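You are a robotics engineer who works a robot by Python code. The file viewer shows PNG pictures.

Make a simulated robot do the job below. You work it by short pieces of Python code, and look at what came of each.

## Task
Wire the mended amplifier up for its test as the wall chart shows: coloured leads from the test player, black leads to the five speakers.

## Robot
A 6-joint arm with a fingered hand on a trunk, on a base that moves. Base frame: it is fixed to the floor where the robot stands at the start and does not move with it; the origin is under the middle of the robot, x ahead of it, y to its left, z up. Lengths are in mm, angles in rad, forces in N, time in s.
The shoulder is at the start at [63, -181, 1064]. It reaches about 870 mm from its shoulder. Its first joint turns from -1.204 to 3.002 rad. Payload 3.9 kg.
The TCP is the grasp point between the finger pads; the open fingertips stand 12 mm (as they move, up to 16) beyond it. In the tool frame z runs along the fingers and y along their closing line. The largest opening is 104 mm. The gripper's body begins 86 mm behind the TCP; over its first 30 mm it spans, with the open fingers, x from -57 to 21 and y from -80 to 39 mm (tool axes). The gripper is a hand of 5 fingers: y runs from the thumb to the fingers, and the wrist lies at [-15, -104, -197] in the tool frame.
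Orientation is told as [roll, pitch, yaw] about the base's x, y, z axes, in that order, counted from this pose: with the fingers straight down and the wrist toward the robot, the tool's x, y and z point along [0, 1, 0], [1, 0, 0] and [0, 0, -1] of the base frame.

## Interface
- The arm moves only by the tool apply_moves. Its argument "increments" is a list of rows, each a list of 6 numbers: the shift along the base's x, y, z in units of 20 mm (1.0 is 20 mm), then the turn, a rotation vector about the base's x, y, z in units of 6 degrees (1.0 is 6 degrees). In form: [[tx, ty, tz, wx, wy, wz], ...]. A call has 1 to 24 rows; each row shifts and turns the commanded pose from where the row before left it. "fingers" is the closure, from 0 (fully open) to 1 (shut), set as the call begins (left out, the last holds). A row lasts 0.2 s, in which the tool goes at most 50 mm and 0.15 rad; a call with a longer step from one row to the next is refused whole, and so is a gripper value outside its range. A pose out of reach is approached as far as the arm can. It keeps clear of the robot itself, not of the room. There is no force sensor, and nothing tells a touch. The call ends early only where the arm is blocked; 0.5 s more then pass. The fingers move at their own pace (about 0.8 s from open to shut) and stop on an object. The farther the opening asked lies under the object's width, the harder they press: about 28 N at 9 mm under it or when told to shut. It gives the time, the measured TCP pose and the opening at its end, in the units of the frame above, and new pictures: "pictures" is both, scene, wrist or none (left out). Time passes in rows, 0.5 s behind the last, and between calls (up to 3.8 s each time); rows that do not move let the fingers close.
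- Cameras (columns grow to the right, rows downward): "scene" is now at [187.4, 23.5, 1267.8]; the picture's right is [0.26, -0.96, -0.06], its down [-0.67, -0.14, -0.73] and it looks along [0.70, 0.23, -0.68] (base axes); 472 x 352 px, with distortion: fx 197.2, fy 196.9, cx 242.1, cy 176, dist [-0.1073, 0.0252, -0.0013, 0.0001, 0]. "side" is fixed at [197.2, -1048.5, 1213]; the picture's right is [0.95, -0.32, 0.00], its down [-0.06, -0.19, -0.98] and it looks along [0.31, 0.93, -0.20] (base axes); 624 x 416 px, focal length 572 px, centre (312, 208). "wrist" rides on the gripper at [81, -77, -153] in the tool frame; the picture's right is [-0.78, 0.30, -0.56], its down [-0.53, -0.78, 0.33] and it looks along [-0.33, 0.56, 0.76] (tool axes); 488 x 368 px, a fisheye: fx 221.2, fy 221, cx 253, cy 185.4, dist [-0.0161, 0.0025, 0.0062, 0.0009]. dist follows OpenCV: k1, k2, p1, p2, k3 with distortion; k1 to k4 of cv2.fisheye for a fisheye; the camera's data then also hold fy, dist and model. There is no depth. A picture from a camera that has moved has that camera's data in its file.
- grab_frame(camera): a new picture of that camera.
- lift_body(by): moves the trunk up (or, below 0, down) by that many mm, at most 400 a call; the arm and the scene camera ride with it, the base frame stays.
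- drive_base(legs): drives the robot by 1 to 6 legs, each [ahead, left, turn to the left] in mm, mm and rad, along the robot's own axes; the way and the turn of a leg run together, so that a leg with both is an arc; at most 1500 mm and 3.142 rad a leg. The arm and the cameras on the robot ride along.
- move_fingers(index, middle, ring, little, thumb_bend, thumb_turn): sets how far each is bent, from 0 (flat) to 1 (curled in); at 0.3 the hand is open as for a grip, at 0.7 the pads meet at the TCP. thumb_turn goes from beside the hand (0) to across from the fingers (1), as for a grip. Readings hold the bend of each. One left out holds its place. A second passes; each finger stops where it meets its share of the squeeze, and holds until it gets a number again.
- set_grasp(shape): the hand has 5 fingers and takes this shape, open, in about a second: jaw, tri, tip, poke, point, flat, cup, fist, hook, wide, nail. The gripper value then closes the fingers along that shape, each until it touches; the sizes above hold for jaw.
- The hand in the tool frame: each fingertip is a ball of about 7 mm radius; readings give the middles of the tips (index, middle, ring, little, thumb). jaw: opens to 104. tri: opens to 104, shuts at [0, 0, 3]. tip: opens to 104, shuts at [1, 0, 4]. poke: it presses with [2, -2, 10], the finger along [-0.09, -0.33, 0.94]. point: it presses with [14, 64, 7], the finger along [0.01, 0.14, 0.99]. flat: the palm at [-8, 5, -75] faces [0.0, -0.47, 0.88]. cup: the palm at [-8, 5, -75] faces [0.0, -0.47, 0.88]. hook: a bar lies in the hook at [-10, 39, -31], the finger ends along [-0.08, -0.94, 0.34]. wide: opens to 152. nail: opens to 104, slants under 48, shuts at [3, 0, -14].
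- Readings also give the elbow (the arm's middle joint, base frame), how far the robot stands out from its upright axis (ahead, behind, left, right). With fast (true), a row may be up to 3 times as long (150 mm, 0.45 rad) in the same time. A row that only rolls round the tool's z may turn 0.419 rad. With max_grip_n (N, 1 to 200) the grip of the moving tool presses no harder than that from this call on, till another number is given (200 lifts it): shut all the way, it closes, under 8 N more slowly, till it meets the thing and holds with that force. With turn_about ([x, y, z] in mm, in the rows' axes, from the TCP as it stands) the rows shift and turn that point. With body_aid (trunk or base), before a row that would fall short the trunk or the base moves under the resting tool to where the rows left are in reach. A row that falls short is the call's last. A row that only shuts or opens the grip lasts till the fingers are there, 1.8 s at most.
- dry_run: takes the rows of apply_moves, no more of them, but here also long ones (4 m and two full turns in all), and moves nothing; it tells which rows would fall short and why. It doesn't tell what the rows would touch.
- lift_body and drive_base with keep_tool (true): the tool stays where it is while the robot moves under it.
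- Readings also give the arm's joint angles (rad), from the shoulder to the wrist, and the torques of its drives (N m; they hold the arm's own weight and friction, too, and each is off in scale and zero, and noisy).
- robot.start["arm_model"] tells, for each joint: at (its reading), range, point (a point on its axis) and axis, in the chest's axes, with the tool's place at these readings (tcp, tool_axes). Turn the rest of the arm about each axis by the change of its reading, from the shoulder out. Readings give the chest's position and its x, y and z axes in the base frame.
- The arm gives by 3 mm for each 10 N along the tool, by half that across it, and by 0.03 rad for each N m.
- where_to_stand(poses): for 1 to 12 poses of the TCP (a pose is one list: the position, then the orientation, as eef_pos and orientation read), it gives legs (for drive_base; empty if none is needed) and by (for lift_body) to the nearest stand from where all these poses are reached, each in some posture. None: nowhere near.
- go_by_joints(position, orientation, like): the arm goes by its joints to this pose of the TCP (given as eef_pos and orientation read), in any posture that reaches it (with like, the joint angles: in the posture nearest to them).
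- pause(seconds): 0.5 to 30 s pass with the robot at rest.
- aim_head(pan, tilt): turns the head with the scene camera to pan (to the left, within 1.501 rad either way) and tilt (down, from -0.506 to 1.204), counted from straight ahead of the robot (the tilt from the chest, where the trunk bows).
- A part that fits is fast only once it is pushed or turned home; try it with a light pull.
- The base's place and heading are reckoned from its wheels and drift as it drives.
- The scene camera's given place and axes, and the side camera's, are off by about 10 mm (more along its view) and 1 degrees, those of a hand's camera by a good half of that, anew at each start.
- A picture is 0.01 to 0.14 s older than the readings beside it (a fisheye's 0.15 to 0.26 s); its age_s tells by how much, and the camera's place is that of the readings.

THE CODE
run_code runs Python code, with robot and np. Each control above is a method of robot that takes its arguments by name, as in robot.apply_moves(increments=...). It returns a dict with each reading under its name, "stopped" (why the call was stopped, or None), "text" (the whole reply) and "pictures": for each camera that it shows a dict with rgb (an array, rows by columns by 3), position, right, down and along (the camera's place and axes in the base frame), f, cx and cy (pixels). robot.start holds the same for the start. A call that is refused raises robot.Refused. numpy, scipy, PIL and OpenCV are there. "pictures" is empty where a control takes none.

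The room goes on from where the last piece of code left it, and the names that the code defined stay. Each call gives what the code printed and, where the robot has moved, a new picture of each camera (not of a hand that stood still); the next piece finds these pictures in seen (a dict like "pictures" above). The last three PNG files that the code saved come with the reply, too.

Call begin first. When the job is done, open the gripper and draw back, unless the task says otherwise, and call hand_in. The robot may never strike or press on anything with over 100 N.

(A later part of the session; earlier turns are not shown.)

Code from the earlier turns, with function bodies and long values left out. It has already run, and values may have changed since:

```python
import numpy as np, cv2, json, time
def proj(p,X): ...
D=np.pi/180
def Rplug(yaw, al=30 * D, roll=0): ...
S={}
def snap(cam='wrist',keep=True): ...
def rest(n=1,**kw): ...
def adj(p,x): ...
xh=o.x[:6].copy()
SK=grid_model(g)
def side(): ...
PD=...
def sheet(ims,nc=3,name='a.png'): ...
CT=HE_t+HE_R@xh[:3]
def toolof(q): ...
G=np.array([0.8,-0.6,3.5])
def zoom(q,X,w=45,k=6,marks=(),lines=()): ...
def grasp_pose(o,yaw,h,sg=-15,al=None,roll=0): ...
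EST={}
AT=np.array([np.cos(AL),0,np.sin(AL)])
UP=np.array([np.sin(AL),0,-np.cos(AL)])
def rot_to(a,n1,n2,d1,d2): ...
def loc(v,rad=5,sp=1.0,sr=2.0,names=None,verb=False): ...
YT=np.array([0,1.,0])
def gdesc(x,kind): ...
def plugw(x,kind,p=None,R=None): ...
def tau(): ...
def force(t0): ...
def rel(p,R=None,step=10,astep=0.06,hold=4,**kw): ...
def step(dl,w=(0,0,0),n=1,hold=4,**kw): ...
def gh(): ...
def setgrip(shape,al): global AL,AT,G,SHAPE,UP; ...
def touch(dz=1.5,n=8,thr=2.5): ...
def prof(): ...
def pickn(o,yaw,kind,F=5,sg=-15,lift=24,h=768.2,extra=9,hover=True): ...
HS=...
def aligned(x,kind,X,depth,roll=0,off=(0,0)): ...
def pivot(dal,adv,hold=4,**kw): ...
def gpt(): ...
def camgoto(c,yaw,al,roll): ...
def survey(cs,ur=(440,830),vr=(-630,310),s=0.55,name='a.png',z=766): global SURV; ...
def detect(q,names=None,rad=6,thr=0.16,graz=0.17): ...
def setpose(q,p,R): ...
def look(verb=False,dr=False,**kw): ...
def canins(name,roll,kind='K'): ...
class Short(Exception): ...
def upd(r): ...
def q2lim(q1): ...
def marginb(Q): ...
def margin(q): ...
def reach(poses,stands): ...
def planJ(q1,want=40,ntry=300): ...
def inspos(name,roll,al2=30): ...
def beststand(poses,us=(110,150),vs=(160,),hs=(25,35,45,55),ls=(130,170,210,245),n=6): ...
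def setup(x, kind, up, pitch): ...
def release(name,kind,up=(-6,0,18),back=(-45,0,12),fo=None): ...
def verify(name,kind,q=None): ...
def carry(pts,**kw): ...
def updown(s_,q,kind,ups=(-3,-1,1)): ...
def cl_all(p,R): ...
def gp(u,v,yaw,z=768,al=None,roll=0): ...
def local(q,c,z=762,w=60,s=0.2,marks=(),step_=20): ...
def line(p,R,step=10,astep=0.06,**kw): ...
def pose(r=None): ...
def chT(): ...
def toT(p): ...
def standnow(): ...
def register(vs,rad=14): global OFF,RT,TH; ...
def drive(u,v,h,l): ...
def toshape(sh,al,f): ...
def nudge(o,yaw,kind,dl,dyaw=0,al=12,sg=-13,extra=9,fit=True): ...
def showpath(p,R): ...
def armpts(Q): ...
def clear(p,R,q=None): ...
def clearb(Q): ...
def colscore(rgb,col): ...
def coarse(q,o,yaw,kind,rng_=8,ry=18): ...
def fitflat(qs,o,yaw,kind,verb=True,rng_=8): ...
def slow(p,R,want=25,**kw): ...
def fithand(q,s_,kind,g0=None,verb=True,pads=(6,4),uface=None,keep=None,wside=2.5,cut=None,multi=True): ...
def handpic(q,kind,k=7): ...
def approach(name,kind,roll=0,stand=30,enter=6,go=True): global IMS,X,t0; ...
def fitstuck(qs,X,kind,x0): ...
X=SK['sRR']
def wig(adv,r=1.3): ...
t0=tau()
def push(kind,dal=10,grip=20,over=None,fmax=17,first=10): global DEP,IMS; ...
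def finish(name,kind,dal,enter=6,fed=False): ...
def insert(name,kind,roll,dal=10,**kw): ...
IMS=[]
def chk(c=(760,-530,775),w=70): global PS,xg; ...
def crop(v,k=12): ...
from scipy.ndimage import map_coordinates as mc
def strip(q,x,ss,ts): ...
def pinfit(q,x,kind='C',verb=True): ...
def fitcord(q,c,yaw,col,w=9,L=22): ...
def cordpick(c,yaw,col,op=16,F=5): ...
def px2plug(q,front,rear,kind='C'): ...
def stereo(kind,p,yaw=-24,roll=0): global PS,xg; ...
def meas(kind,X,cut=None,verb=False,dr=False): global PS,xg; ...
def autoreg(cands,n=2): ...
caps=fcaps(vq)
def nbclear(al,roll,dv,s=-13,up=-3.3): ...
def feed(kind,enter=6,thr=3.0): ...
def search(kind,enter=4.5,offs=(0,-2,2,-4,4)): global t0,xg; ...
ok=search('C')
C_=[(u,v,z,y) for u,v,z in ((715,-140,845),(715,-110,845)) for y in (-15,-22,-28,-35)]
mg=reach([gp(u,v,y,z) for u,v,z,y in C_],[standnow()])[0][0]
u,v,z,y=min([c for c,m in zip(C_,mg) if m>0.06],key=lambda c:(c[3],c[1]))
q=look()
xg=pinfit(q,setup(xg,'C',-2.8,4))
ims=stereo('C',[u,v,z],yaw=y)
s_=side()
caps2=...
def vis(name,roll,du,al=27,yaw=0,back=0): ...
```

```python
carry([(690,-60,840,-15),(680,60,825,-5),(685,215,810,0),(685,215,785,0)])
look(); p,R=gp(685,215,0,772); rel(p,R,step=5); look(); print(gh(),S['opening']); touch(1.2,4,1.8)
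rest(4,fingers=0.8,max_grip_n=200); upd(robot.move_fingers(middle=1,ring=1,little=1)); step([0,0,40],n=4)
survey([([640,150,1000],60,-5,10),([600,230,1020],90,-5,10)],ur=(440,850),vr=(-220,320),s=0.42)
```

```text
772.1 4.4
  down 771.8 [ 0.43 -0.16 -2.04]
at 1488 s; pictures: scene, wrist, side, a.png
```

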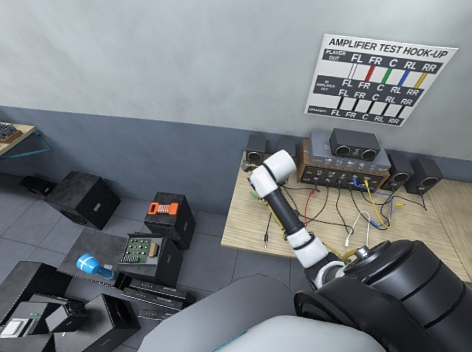

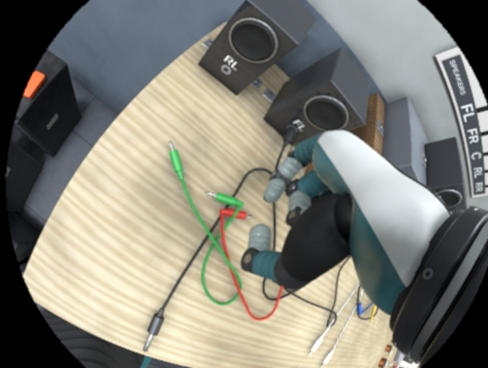

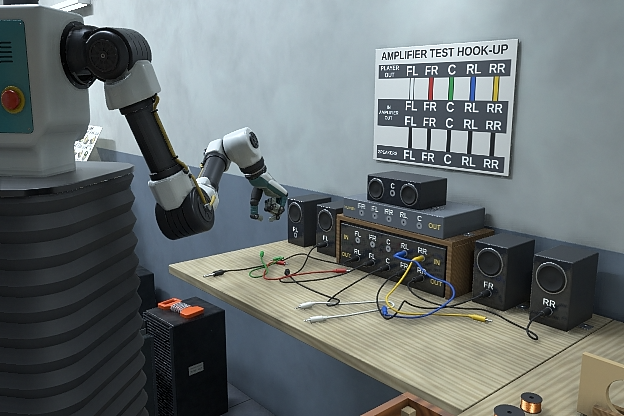

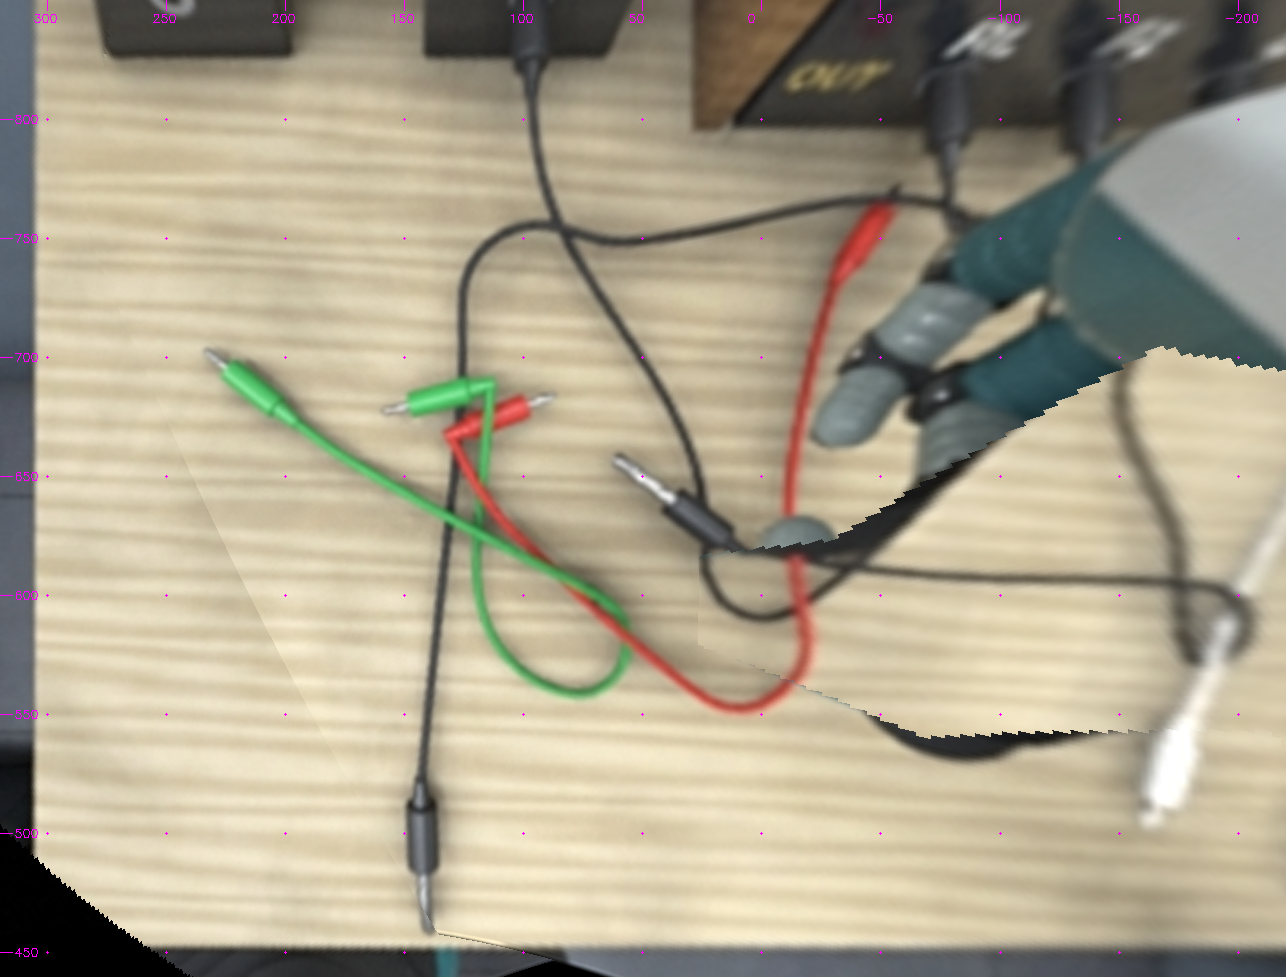

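```python
setgrip('nail',27); COL='green'
x,ps=fitflat([SURV[1]],(697,226),50*D,'C'); xr=x.copy()
P=[grasp_pose(x,x[3],h,-16) for h in (768,800)]+inspos('inC',-30,35)+inspos('plC',-30,30)+[gp(690,-230,0,860),gp(683,130,100)]+inspos('inFR',-30,30)[1:2]
print(reach(P,[standnow()])[0])
beststand(P,us=(110,150),vs=(100,140,175),hs=(25,32,39),ls=(170,210,245),n=8)
for al in (27,30,33,36,39): print(al,[cl_all(*inspos('inC',r,al)[-1])[:5].min() for r in (-20,-25,-30,-35)],[cl_all(SK['inC']+[-26,0,3]-Rplug(0,al*D,r*D)@G,Rplug(0,al*D,r*D))[:5].min() for r in (-20,-25,-30,-35)])
```

```text
flat [695.3 223.3 764.9] [51.9 -0. ] rms 0.69 coarse 0.83 [-0.7  0.3]
[[ 0.1   0.1   0.46  0.54  0.49  0.4   0.48  0.6  -1.    0.41  0.49]]
[110. 175.  39. 245.] [0.11 0.1  0.53 0.44 0.27 0.48 0.57 0.58 0.1  0.36 0.43]
[110. 140.  39. 245.] [0.08 0.06 0.48 0.44 0.28 0.43 0.52 0.62 0.2  0.4  0.4 ]
[110. 100.  39. 245.] [0.05 0.03 0.43 0.42 0.26 0.38 0.47 0.58 0.31 0.35 0.35]
[110. 175.  32. 245.] [0.05 0.03 0.48 0.32 0.13 0.57 0.63 0.46 0.47 0.41 0.3 ]
[110. 100.  39. 210.] [0.03 0.02 0.4  0.48 0.47 0.29 0.38 0.49 0.16 0.38 0.44]
[110. 175.  32. 210.] [0.03 0.01 0.5  0.51 0.36 0.49 0.58 0.62 0.36 0.44 0.49]
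[110. 140.  32. 245.] [ 0.02 -0.01  0.43  0.31  0.13  0.53  0.61  0.5   0.52  0.35  0.26]
[110. 140.  32. 210.] [-0.01 -0.03  0.45  0.5   0.36  0.44  0.53  0.65  0.45  0.37  0.45]
27 [np.float64(4.0), np.float64(-9.0), np.float64(-19.0), np.float64(-12.0)] [np.float64(10.0), np.float64(1.0), np.float64(-3.0), np.float64(-1.0)]
30 [np.float64(6.0), np.float64(-5.0), np.float64(-10.0), np.float64(-7.0)] [np.float64(16.0), np.float64(9.0), np.float64(6.0), np.float64(7.0)]
33 [np.float64(10.0), np.float64(1.0), np.float64(-2.0), np.float64(-0.0)] [np.float64(22.0), np.float64(16.0), np.float64(14.0), np.float64(15.0)]
36 [np.float64(15.0), np.float64(9.0), np.float64(7.0), np.float64(8.0)] [np.float64(29.0), np.float64(24.0), np.float64(23.0), np.float64(23.0)]
39 [np.float64(21.0), np.float64(16.0), np.float64(15.0), np.float64(16.0)] [np.float64(36.0), np.float64(32.0), np.float64(31.0), np.float64(32.0)]
at 1488 s; pictures: none, as the robot has not moved
```

```python
print(HS[:5])
st=standnow(); drive(st[0],st[1],st[2]/D,245)
autoreg([(u,v,y,z,al) for z,al in ((880,10),(860,20),(880,25)) for u,v,y in ((680,-40,25),(670,20,40),(660,-60,10),(650,40,20))])
setgrip('nail',27)
carry([(670,190,835,45)])
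xg=pickn(xr[:2],xr[3],'C',sg=-17,lift=20,h=767.9)
if xg is not None:
    rest(4,fingers=1.0,max_grip_n=8); rest(3); q=look(); xg=pinfit(q,xg); print(S['opening'])
```

```text
[[  82.  -85. -156.   20.]
 [ -15.  -71. -153.   48.]
 [ -15. -104. -197.   60.]
 [ -15.  -35. -120.   38.]
 [   8.   20.  -88.   16.]]
(110.1, 174.1, 0.6821715200129278, 245.0) [652.34 140.64 905.6 ]
at (680, -40, 25, 880, 10)
at (670, 20, 40, 880, 10)
reg 8 [-0.39 -2.2   0.21 -2.15  1.44 -3.72] 0.07
reg 9 [-0.68 -0.32 -1.55 -2.73  0.29 -2.1 ] 0.1
turn mrad 1.0 shift [0.6  0.18 0.82] (110.5, 173.7, 0.6832001896989837, 245.0)
flat [695.1 223.  764.9] [53.6 -0. ] rms 0.77 coarse 0.85 [-0.2 -0.3]
flat [695.8 224.  764.9] [51.4  0. ] rms 1.23 coarse 0.84 [0.7 1. ]
at [-0.32  0.48  0.75 -0.28  0.   -0.04] 768.7 -0.3
at [ 0.01 -0.03  0.43 -0.25 -0.06  0.02] 768.3 -1.7
shut 5.2 [3.3, 7.4, -13.0] [2.4, -11.4, -15.0] 768.2 [ 0.8  -0.32 -3.77]
hand s=-16.0 y=-0.7 up=-3.3 yaw=-4.2 pitch=0.0 tip [29.6 -2.9 -3.3] rms 1.18
lifted 4.2 [3.3, 9.8, -13.0] [3.6, -12.6, -15.1]
hand s=-15.9 y=-2.5 up=-3.3 yaw=1.3 pitch=0.0 tip [29.6 -1.9 -3.3] rms 1.15
pin s=-16.3 y=-1.2 up=-3.3 yaw=-5.9 pitch=0.0 tip [29.7 -4.2 -3.3] body off -0.11 w 10.7
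4.8
at 1510 s; pictures: scene, wrist, side, a.png
```

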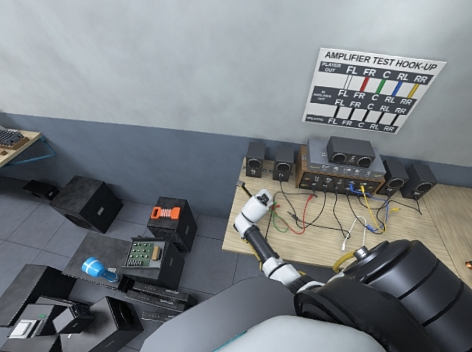

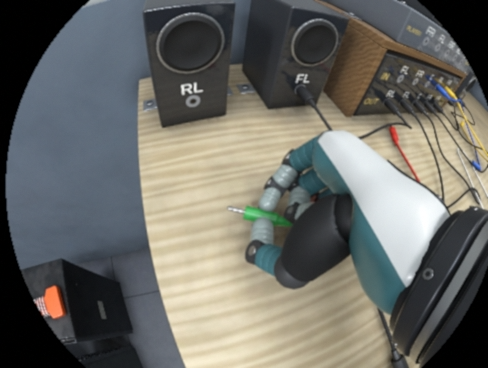

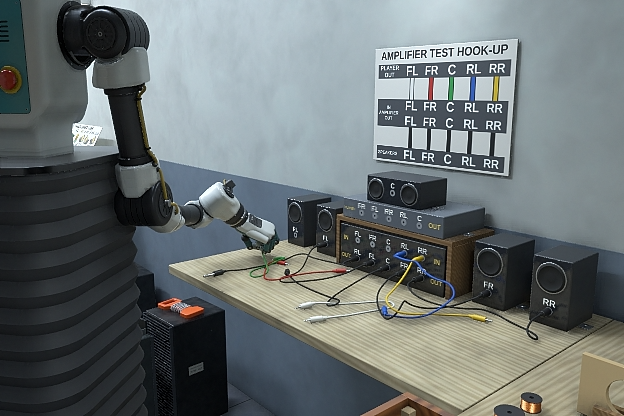

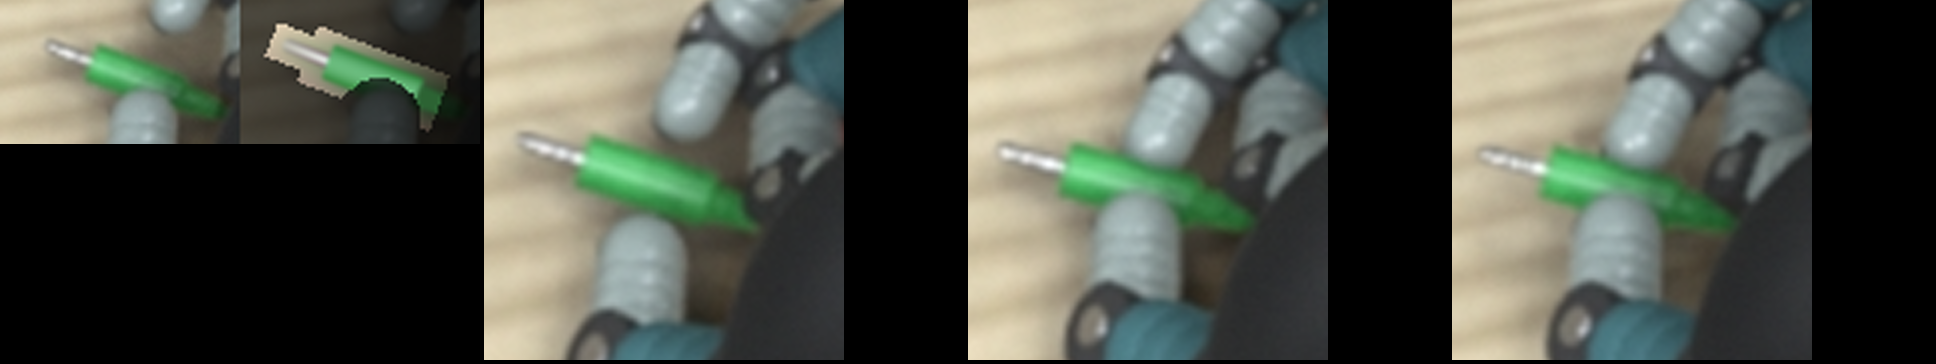

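```python
carry([(695,190,825,35),(700,90,840,10),(705,-30,850,0),(705,-130,860,0)])
q=look(); xg=pinfit(q,xg)
line(*gp(700,-220,0,868,roll=-12),step=8); rest(3); q=look(); xg=pinfit(q,xg); s1=side()
line(*gp(715,-160,0,850,roll=-25),step=8); rest(3); q=look(); xg=pinfit(q,xg); s_=side(); print(S['opening'])
sheet([zoom(s1,np.array([660,40,770.]),70,5),zoom(s_,np.array([660,40,770.]),70,5)],2)
```

```text
pin s=-16.4 y=-1.8 up=-3.3 yaw=3.6 pitch=0.0 tip [30.1  0.1 -3.3] body off 0.07 w 10.9
pin s=-16.4 y=-2.9 up=-3.3 yaw=13.3 pitch=0.0 tip [30.   3.9 -3.3] body off 0.06 w 11.1
pin s=-17.0 y=-2.1 up=-3.3 yaw=7.1 pitch=0.0 tip [30.7  1.7 -3.3] body off -0.04 w 10.7
5.5
at 1524 s; pictures: scene, wrist, side, a.png
```

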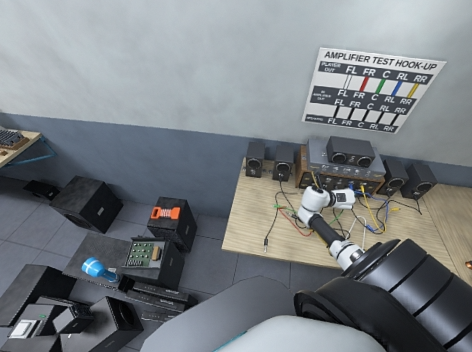

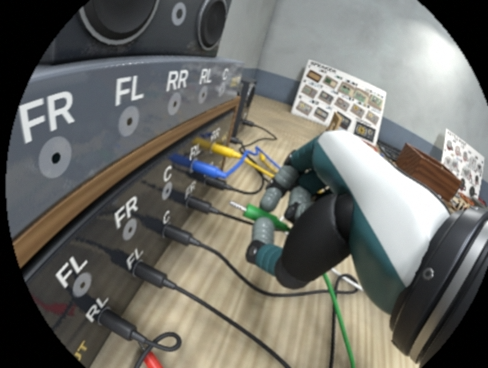

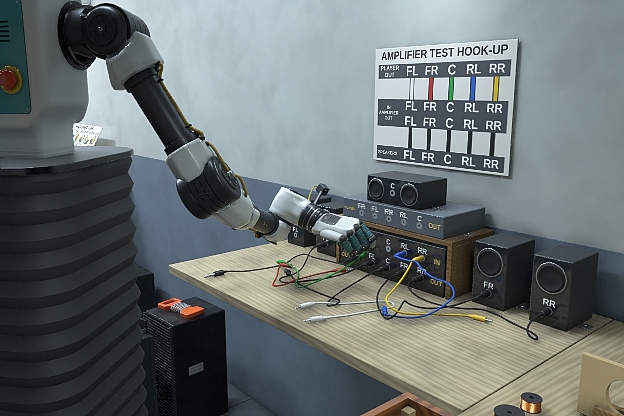

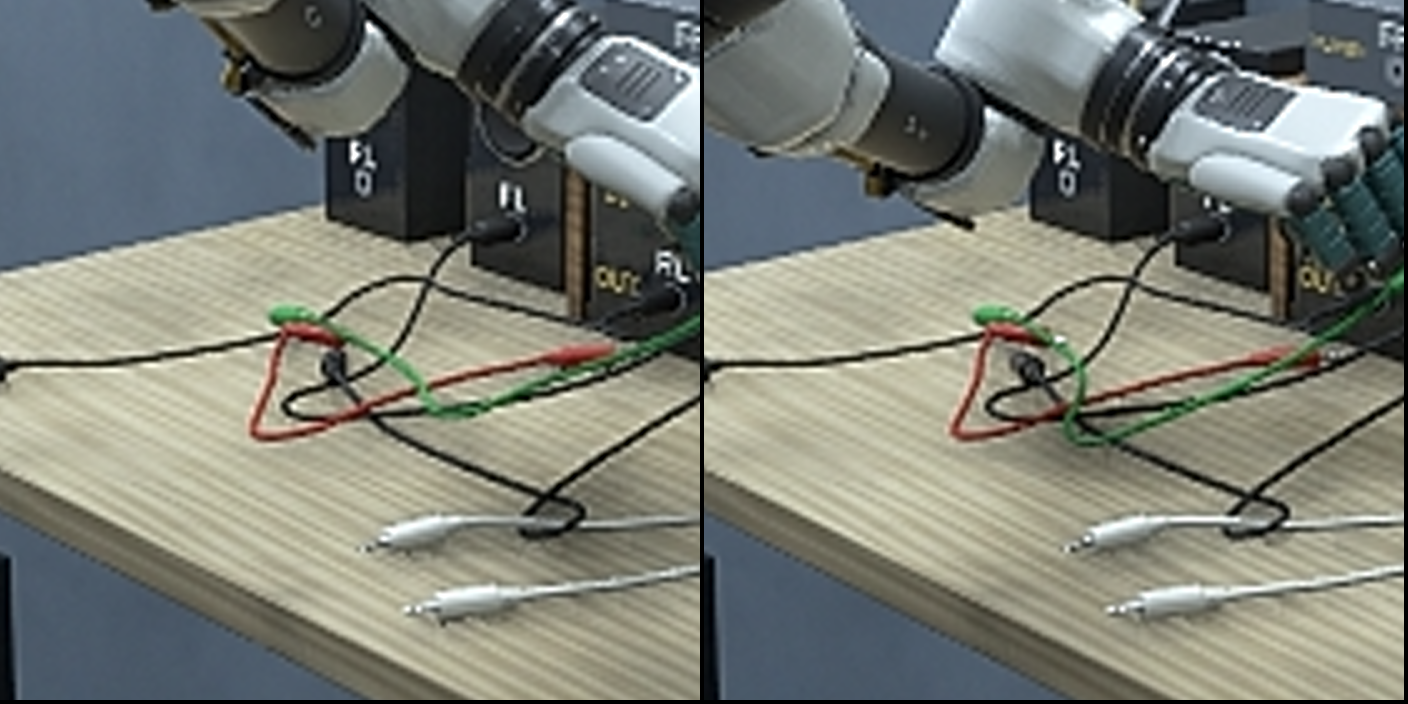

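```python
def tipset(x,kind,tu,up=-3.4):
    a=rot_to(AT,YT,UP,x[3],x[4]); L=PD[kind]['lp']-(G-x[:3])@a
    return setup(x,kind,up,np.arctan((tu-up)/L)/D)
def sidetip(q,kind='C',up=-3.4,ss=(7,12.2),rng=(-9,7)):
    s_=side(); p,R=toolof(q); tus=np.arange(rng[0],rng[1],0.25); g=s_['rgb'].min(-1).astype(float); sc_=[]; T=[]
    for tu in tus:
        x=tipset(xg,kind,tu,up); a=R@rot_to(AT,YT,UP,x[3],x[4]); Y=p+R@x[:3]+np.linspace(*ss,8)[:,None]*a; uv=proj(s_,Y); sc_.append(mc(g,[uv[:,1],uv[:,0]],order=3).mean()); T.append(Y[-1])
    sc_=np.array(sc_); i=sc_.argmax(); w=np.clip(sc_-(0.5*sc_.max()+0.5*sc_.min()),0,None)*(np.abs(tus-tus[i])<3); tu=(w*tus).sum()/w.sum()
    x=tipset(xg,kind,tu,up); t_=plugw(x,kind,p,R)[0]; print('side: tip up %.1f'%tu,'contrast %.0f/%.0f'%(sc_.max(),sc_.min()),gdesc(x,kind))
    return x,zoom(s_,t_,16,10,[t_,T[0],T[-1]])
X=SK['inC']; xg=setup(xg,'C',-3.4,2)
p,R=aligned(xg,'C',X,-34,-30*D); line(p,R); rest(2); e,a_,q=meas('C',X,verb=True); print(e,a_,len(q['det']))
p,R=aligned(xg,'C',X,-16,-30*D); print(cl_all(p,R)); rel(p,R); e,a_,q=meas('C',X,verb=True); print(e,a_,len(q['det']))
x_,im=sidetip(q); sheet([im,zoom(q,X+e/2,25,6,[X+e,X])],2)
```

```text
pin s=-15.8 y=-3.9 up=-3.4 yaw=11.2 pitch=2.0 tip [29.8  1.8 -2.4] body off -0.31 w 12.6
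[-35.    -0.13  -0.2 ] [ 1.   -0.08  0.04] 4
[28. 82. 95. 71. 49. 94. 71. 58. 53. 85. 86. 63. 68. 45. 51. 32. 43.]
pin s=-15.6 y=-2.5 up=-3.4 yaw=7.8 pitch=2.0 tip [29.5  1.4 -2.4] body off 0.08 w 11.4
[-16.81  -0.01   0.17] [ 1.    0.05 -0.03] 3
side: tip up -3.6 contrast 69/23 s=-15.8 y=-2.6 up=-3.4 yaw=9.0 pitch=-0.3 tip [29.5  2.  -3.6]
at 1527 s; pictures: scene, wrist, side, a.png
```

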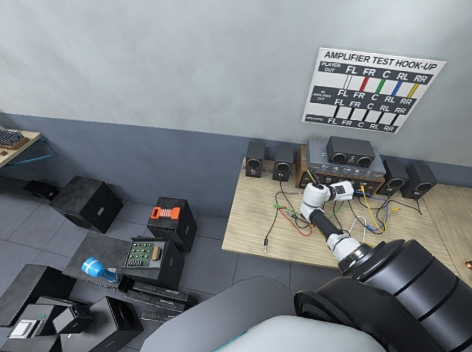

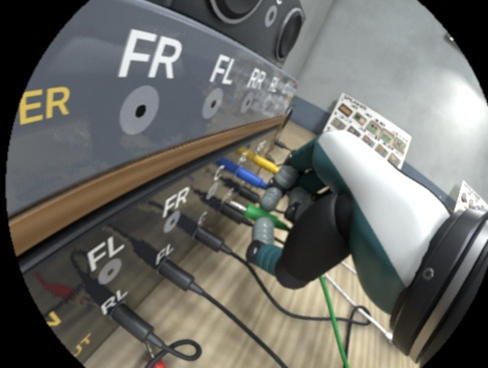

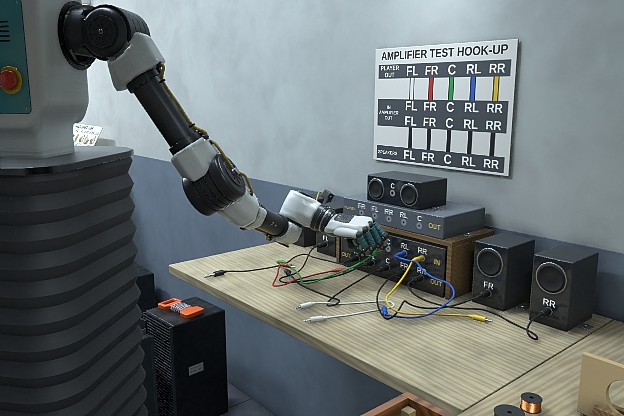

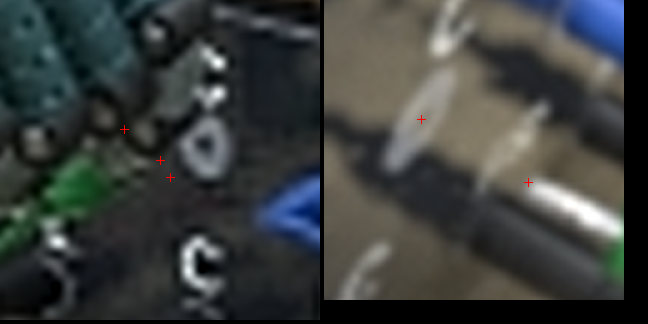

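```python
step([-30,0,0],n=3)
p,R=gp(716,-150,-22,846,roll=-12); print(cl_all(p,R)[:5],reach([(p,R)],[standnow()])[0]); line(p,R); rest(2); q=look(); xg=pinfit(q,xg); print(len(q['det']),q.get('dx'))
x_,im=sidetip(q); sheet([im,zoom(q,gpt(),40,5),zoom(side(),gpt(),25,10)],3)
```

```text
[28. 70. 67. 82. 93.] [[0.32]]
pin s=-16.3 y=-2.6 up=-3.4 yaw=11.8 pitch=2.0 tip [30.   3.5 -2.3] body off -0.26 w 10.8
3 [ 1.25 -1.76  0.34 -0.59 -0.33  1.55]
side: tip up -0.1 contrast 214/9 s=-16.0 y=-2.5 up=-3.4 yaw=9.5 pitch=6.7 tip [29.9  2.3 -0. ]
at 1532 s; pictures: scene, wrist, side, a.png
```

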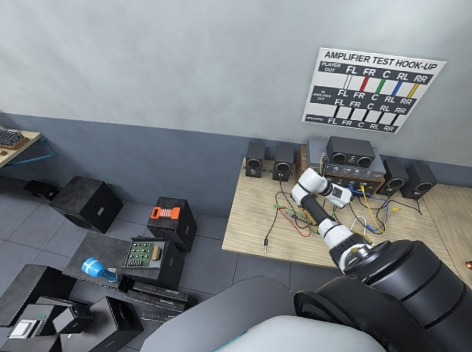

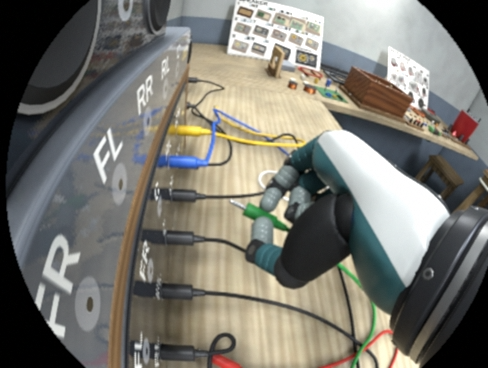

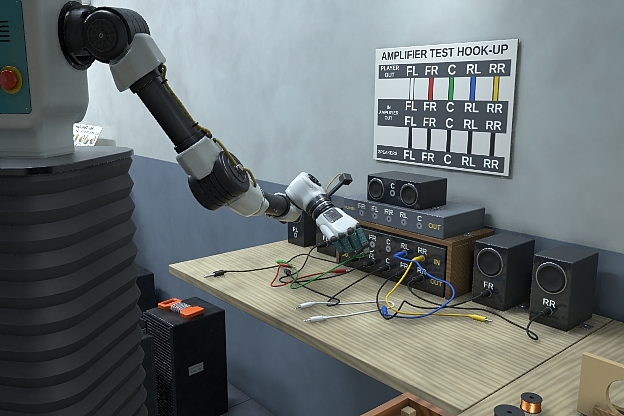

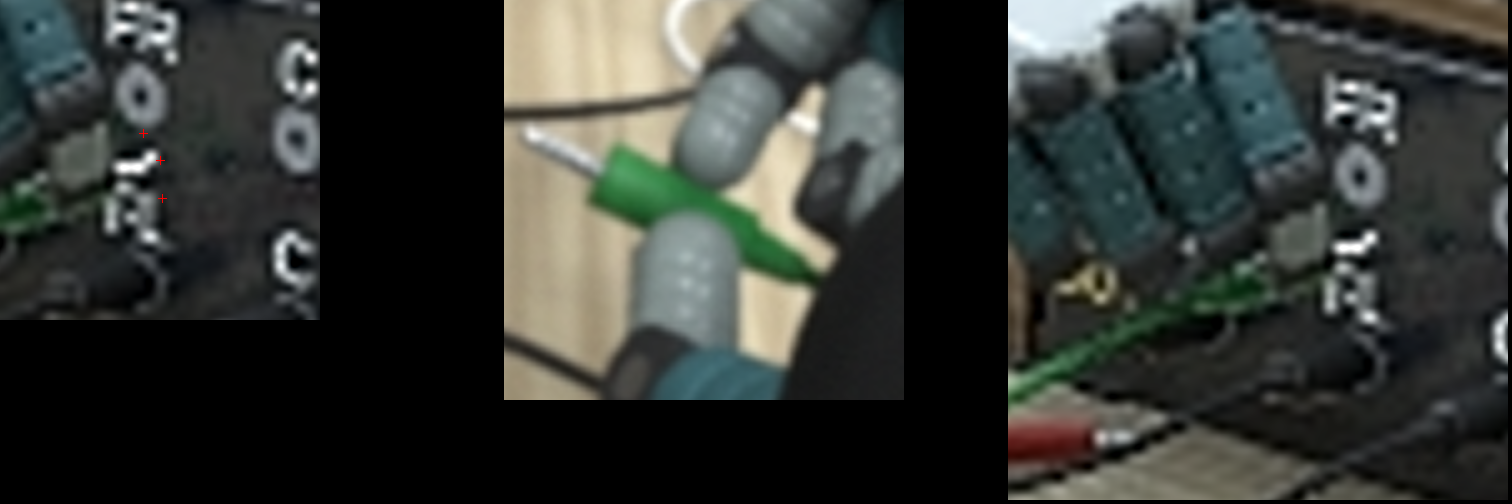

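```python
xg=tipset(xg,'C',-0.3,-3.5); print(gdesc(xg,'C'))
for roll in (0,-8,-15,-22):
    p,R=aligned(xg,'C',X,4,roll*D); print(roll,cl_all(p,R)[[0,3,4,15,16]],reach([(p,R)],[standnow()])[0])
approach('inC','C',roll=-15,stand=40,go=False); print(gdesc(xg,'C'),cl_all(EST['p']+[8,0,0],EST['R'])[[0,15,16]])
```

```text
s=-16.0 y=-2.5 up=-3.5 yaw=9.7 pitch=6.4 tip [29.9  2.5 -0.3]
0 [ 3. 44. 25. 12. 22.] [[0.75]]
-8 [10. 44. 25. 12. 22.] [[0.73]]
-15 [18. 44. 25. 12. 22.] [[0.67]]
-22 [ 4. 44. 25. 12. 22.] [[0.59]]
pin s=-16.4 y=-1.0 up=-3.5 yaw=5.0 pitch=6.4 tip [30.2  1.6 -0.2] body off 0.38 w 12.9
[-40.73   1.25   0.23] [ 1.    0.08 -0.02] 8 True
[-34.   -0.3   0.2] [ 1.   -0.01  0.  ] 7 True
[-11.   0.   0.] [ 1.   -0.01  0.  ] 0 [0. 0. 0.]
[-4.  0.  0.] [ 1.   -0.01  0.  ] 0 [0. 0. 0.]
s=-16.3 y=-1.2 up=-3.5 yaw=5.8 pitch=6.4 tip [30.2  1.8 -0.2] [16. 16. 19.]
at 1538 s; pictures: scene, wrist, side, a.png
```

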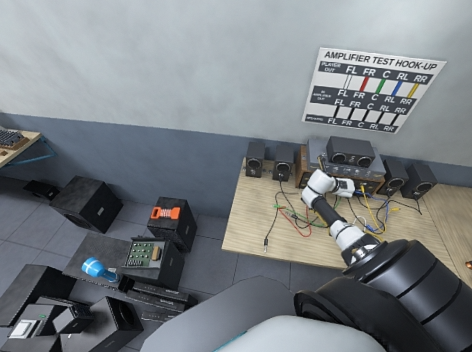

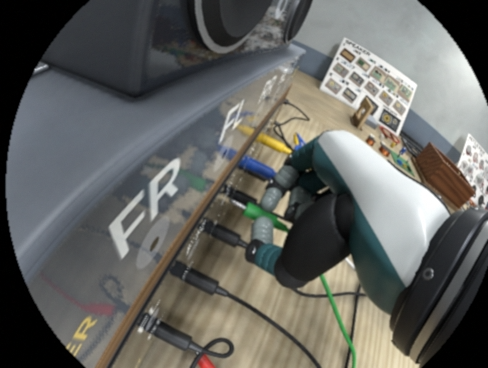

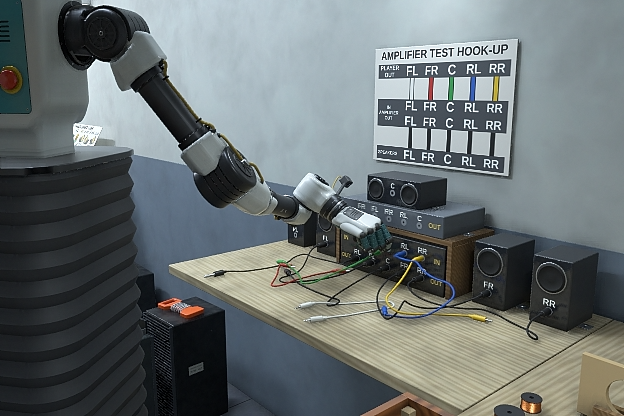

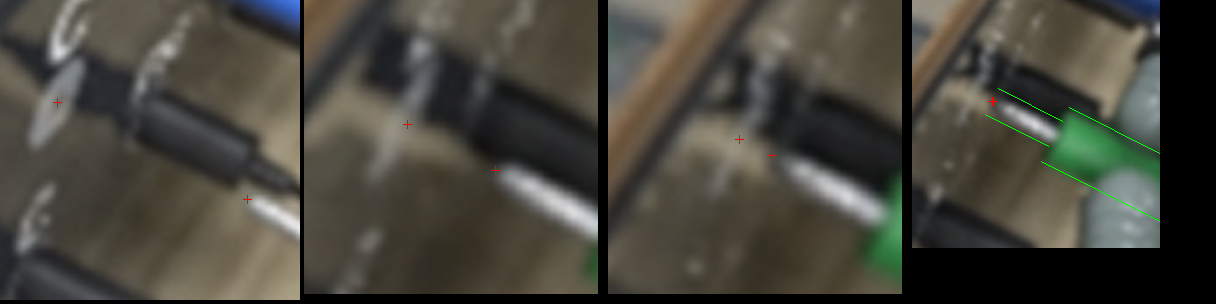

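```python
ok=feed('C',5.5,thr=2.8); print(ok,S['opening']); q=setpose(snap(),EST['p'],EST['R']); pinfit(q,xg)
sheet([zoom(q,X-[8,0,0],24,10,[X]),zoom(side(),X-[8,0,0],20,12)],2,'b.png')
```

```text
feed -0.5:[ 0.2 -0.2  0.2] 1.1:[-0.6  0.9  0.4] 2.7:[1.1 1.  0.4] 4.3:[1.6 1.1 0.2] 5.9:[2.  1.2 0.1]
True 4.6
pin s=-14.1 y=-1.9 up=-3.5 yaw=9.1 pitch=6.4 tip [28.   2.5 -0.5] body off -0.00 w 10.2
at 1543 s; pictures: scene, wrist, side, a.png, b.png
```

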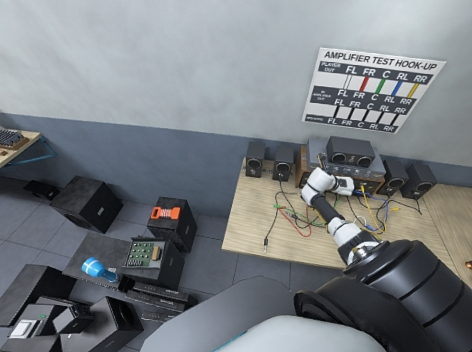

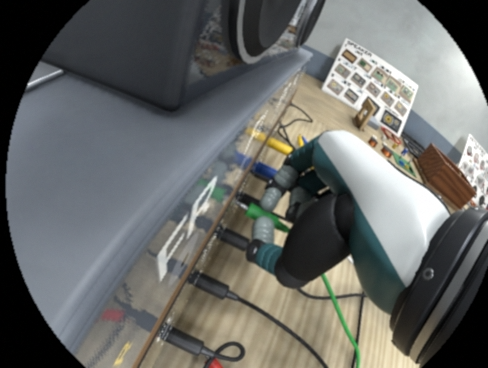

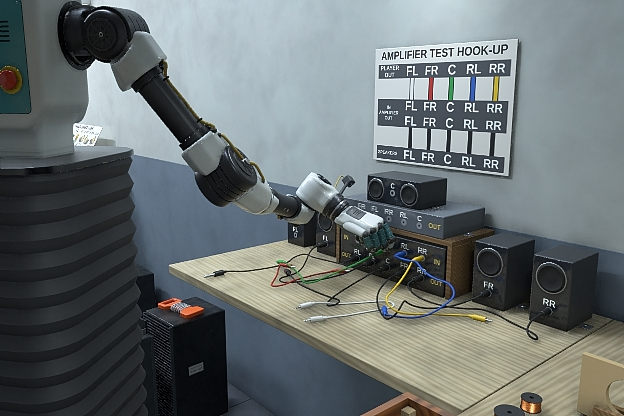

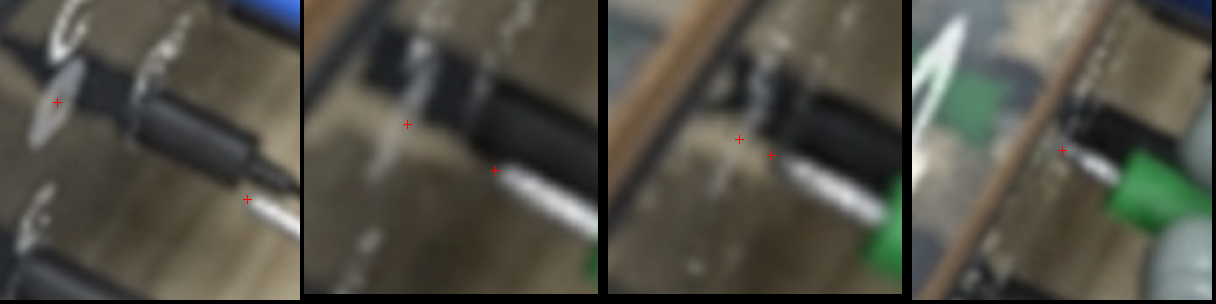

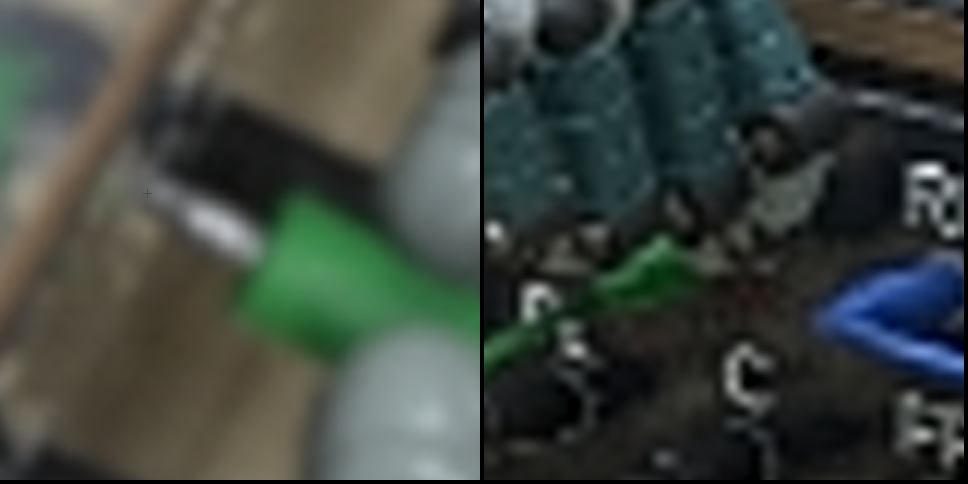

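```python
step([0,-0.9,0],hold=2); IMS=[]
for k in range(3):
    wig(1.6,r=0.8); F=force(t0); q=adj(snap(),xh); IMS.append(zoom(q,X+[-8,0,0],26,7)); print(F.round(1),S['opening'],cl_all(*pose())[[0,15,16]])
    if F[0]>6 or S['opening']<3: break
sheet(IMS,4)
```

```text
[3.9 1.3 0.5] 4.9 [14. 13. 16.]
[3.8 0.9 0.3] 5.3 [14. 13. 16.]
[4.9 0.9 0.2] 5.1 [14. 10. 13.]
at 1549 s; pictures: scene, wrist, side, a.png
```

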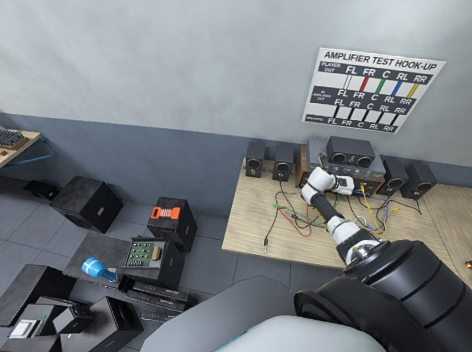

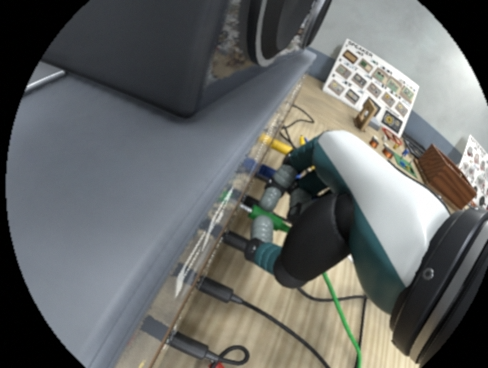

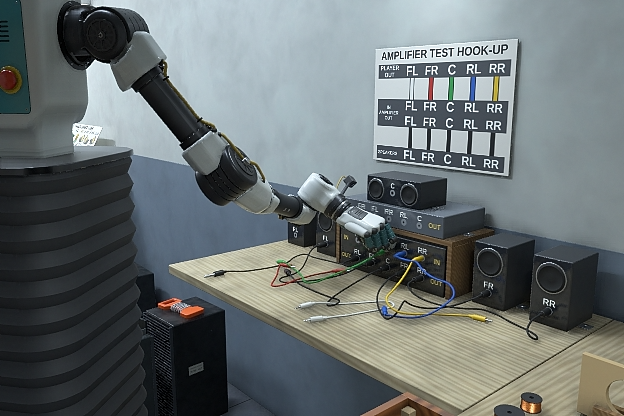

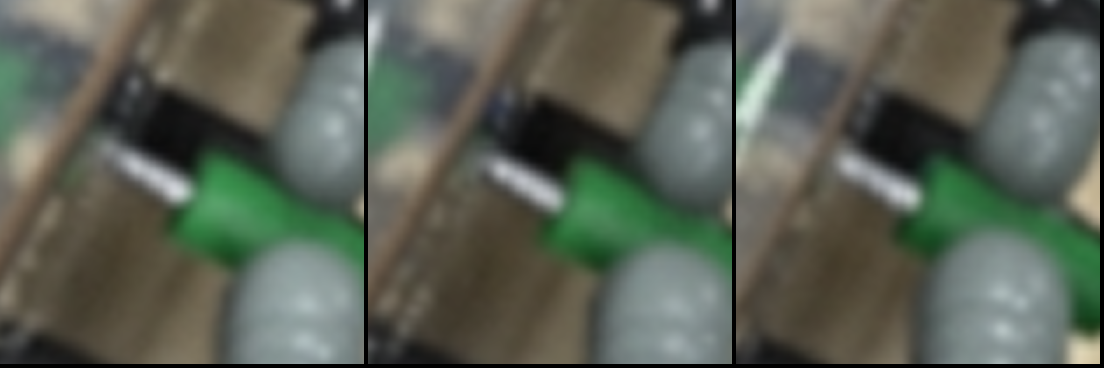

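```python
step([-1.5,0,0],hold=2); rest(4,fingers=1.0,max_grip_n=16); print(S['opening'],force(t0).round(1)); IMS=[zoom(adj(snap(),xh),X+[-8,0,0],26,7)]
for k in range(3):
    wig(1.6,r=0.8); F=force(t0); q=adj(snap(),xh); IMS.append(zoom(q,X+[-8,0,0],26,7)); print(F.round(1),S['opening'],cl_all(*pose())[[0,15,16]])
    if F[0]>9 or S['opening']<3: break
sheet(IMS,4)
```

```text
3.4 [ 0.6  1.6 -1.1]
[ 1.2  1.3 -0.3] 4.2 [14.  9. 12.]
[4.  1.4 0.1] 4.2 [15.  9. 11.]
[5.4 1.5 0.4] 4.2 [14.  7. 10.]
at 1556 s; pictures: scene, wrist, side, a.png
```

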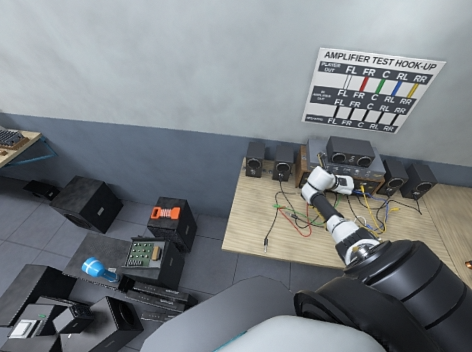

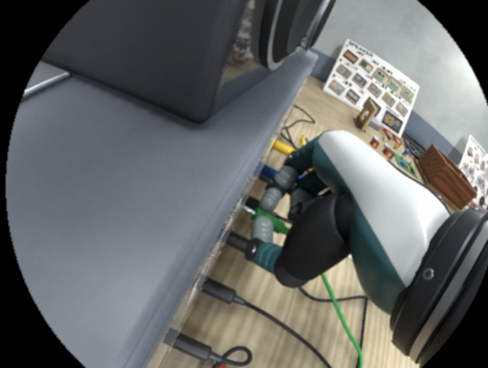

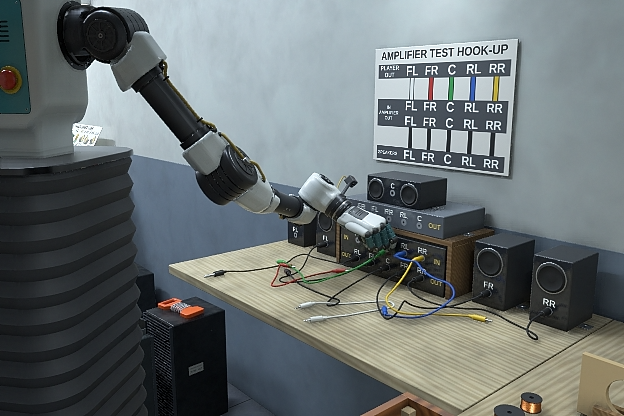

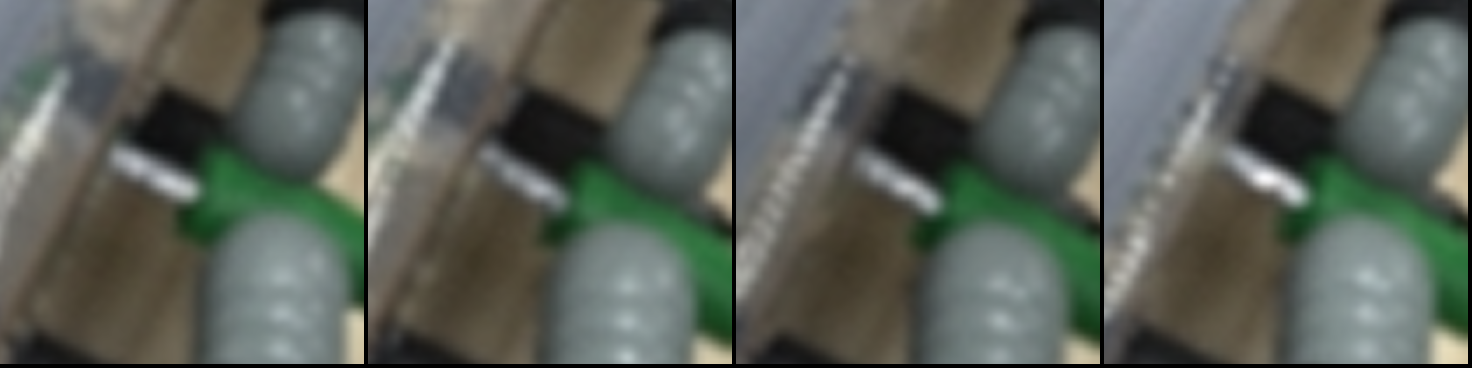

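```python
step([-3,0,0],hold=3); print(force(t0).round(1),S['opening'])
q=snap(); q1=loc(q); print(len(q1['det']),q1.get('dx')); s_=side()
def axl(X,gap): return [(X-[gap+a,0,0]+[0,0,b],X-[gap+c,0,0]+[0,0,d]) for a,b,c,d in ((0,5,25.6,5),(0,-5,25.6,-5),(25.6,0,36.6,0))]
sheet([zoom(s_,X-[25,0,0],24,14,[X],axl(X,11)+axl(SK['inRL'],0)),zoom(s_,X-[25,0,0],24,14),zoom(q1,X-[20,0,0],42,8,[X,X-[11,0,0],X-[47.6,0,0]],[(SK['outFR'],SK['outFR']-[36,0,0]),(SK['outC'],SK['outC']-[36,0,0])])],3)
```

```text
[ 0.4  1.9 -0.1] 4.2
0 [0. 0. 0. 0. 0. 0.]
at 1557 s; pictures: scene, wrist, side, a.png
```

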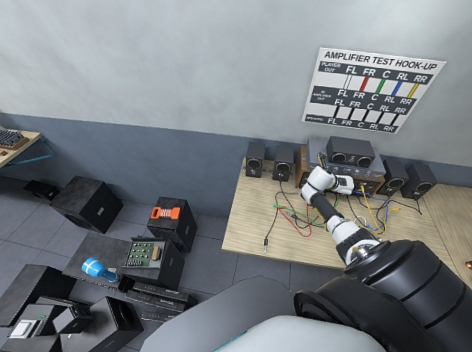

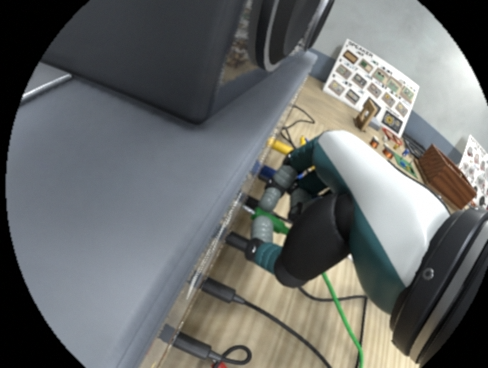

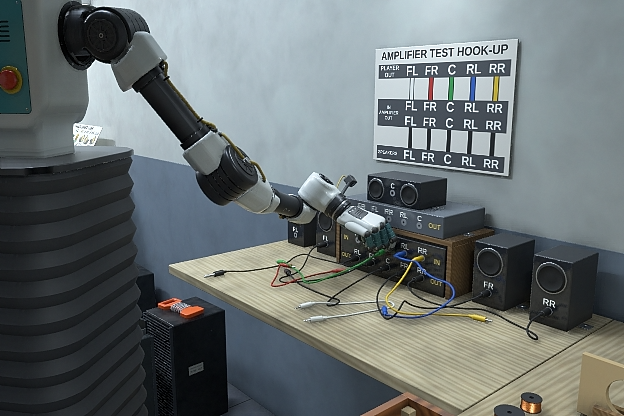

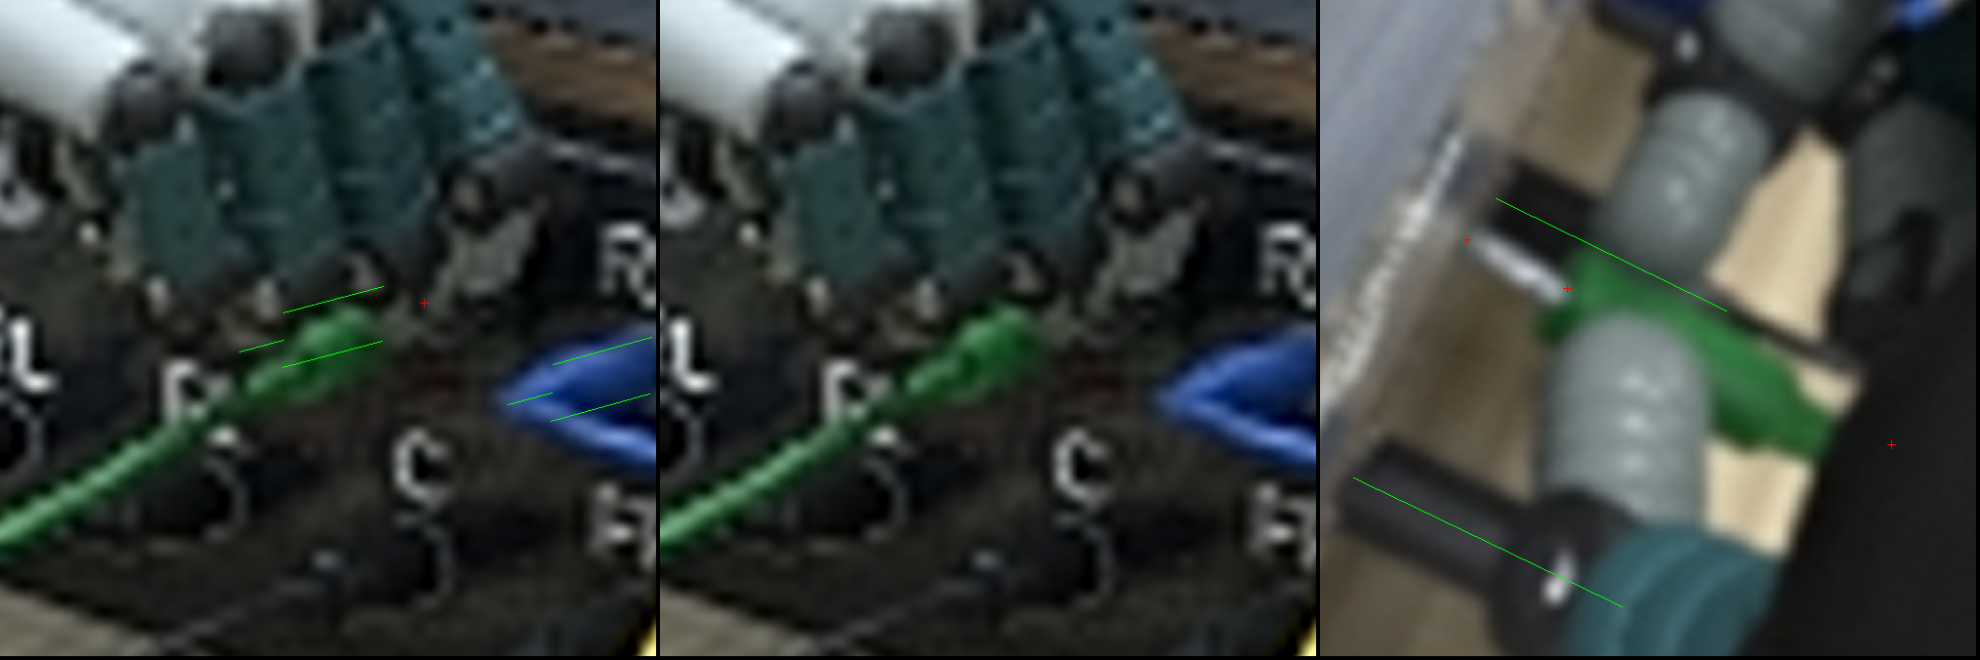

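```python
IMS=[]
def sv(gap=11): return zoom(side(),X-[22,0,0],16,12,[X],axl(X,gap))
step([1.5,0,0],hold=2); rest(3,fingers=1.0,max_grip_n=9)
for k in range(3):
    step([0.5,0.25,1.2],hold=3); print(force(t0).round(1),S['opening']); IMS.append(sv())
IMS.append(zoom(adj(snap(),xh),X+[-8,0,0],26,7)); sheet(IMS,4)
```

```text
[1.9 0.7 0.6] 4.4
[1.4 1.3 0.9] 4.4
[1.3 1.7 1. ] 4.3
at 1562 s; pictures: scene, wrist, side, a.png
```

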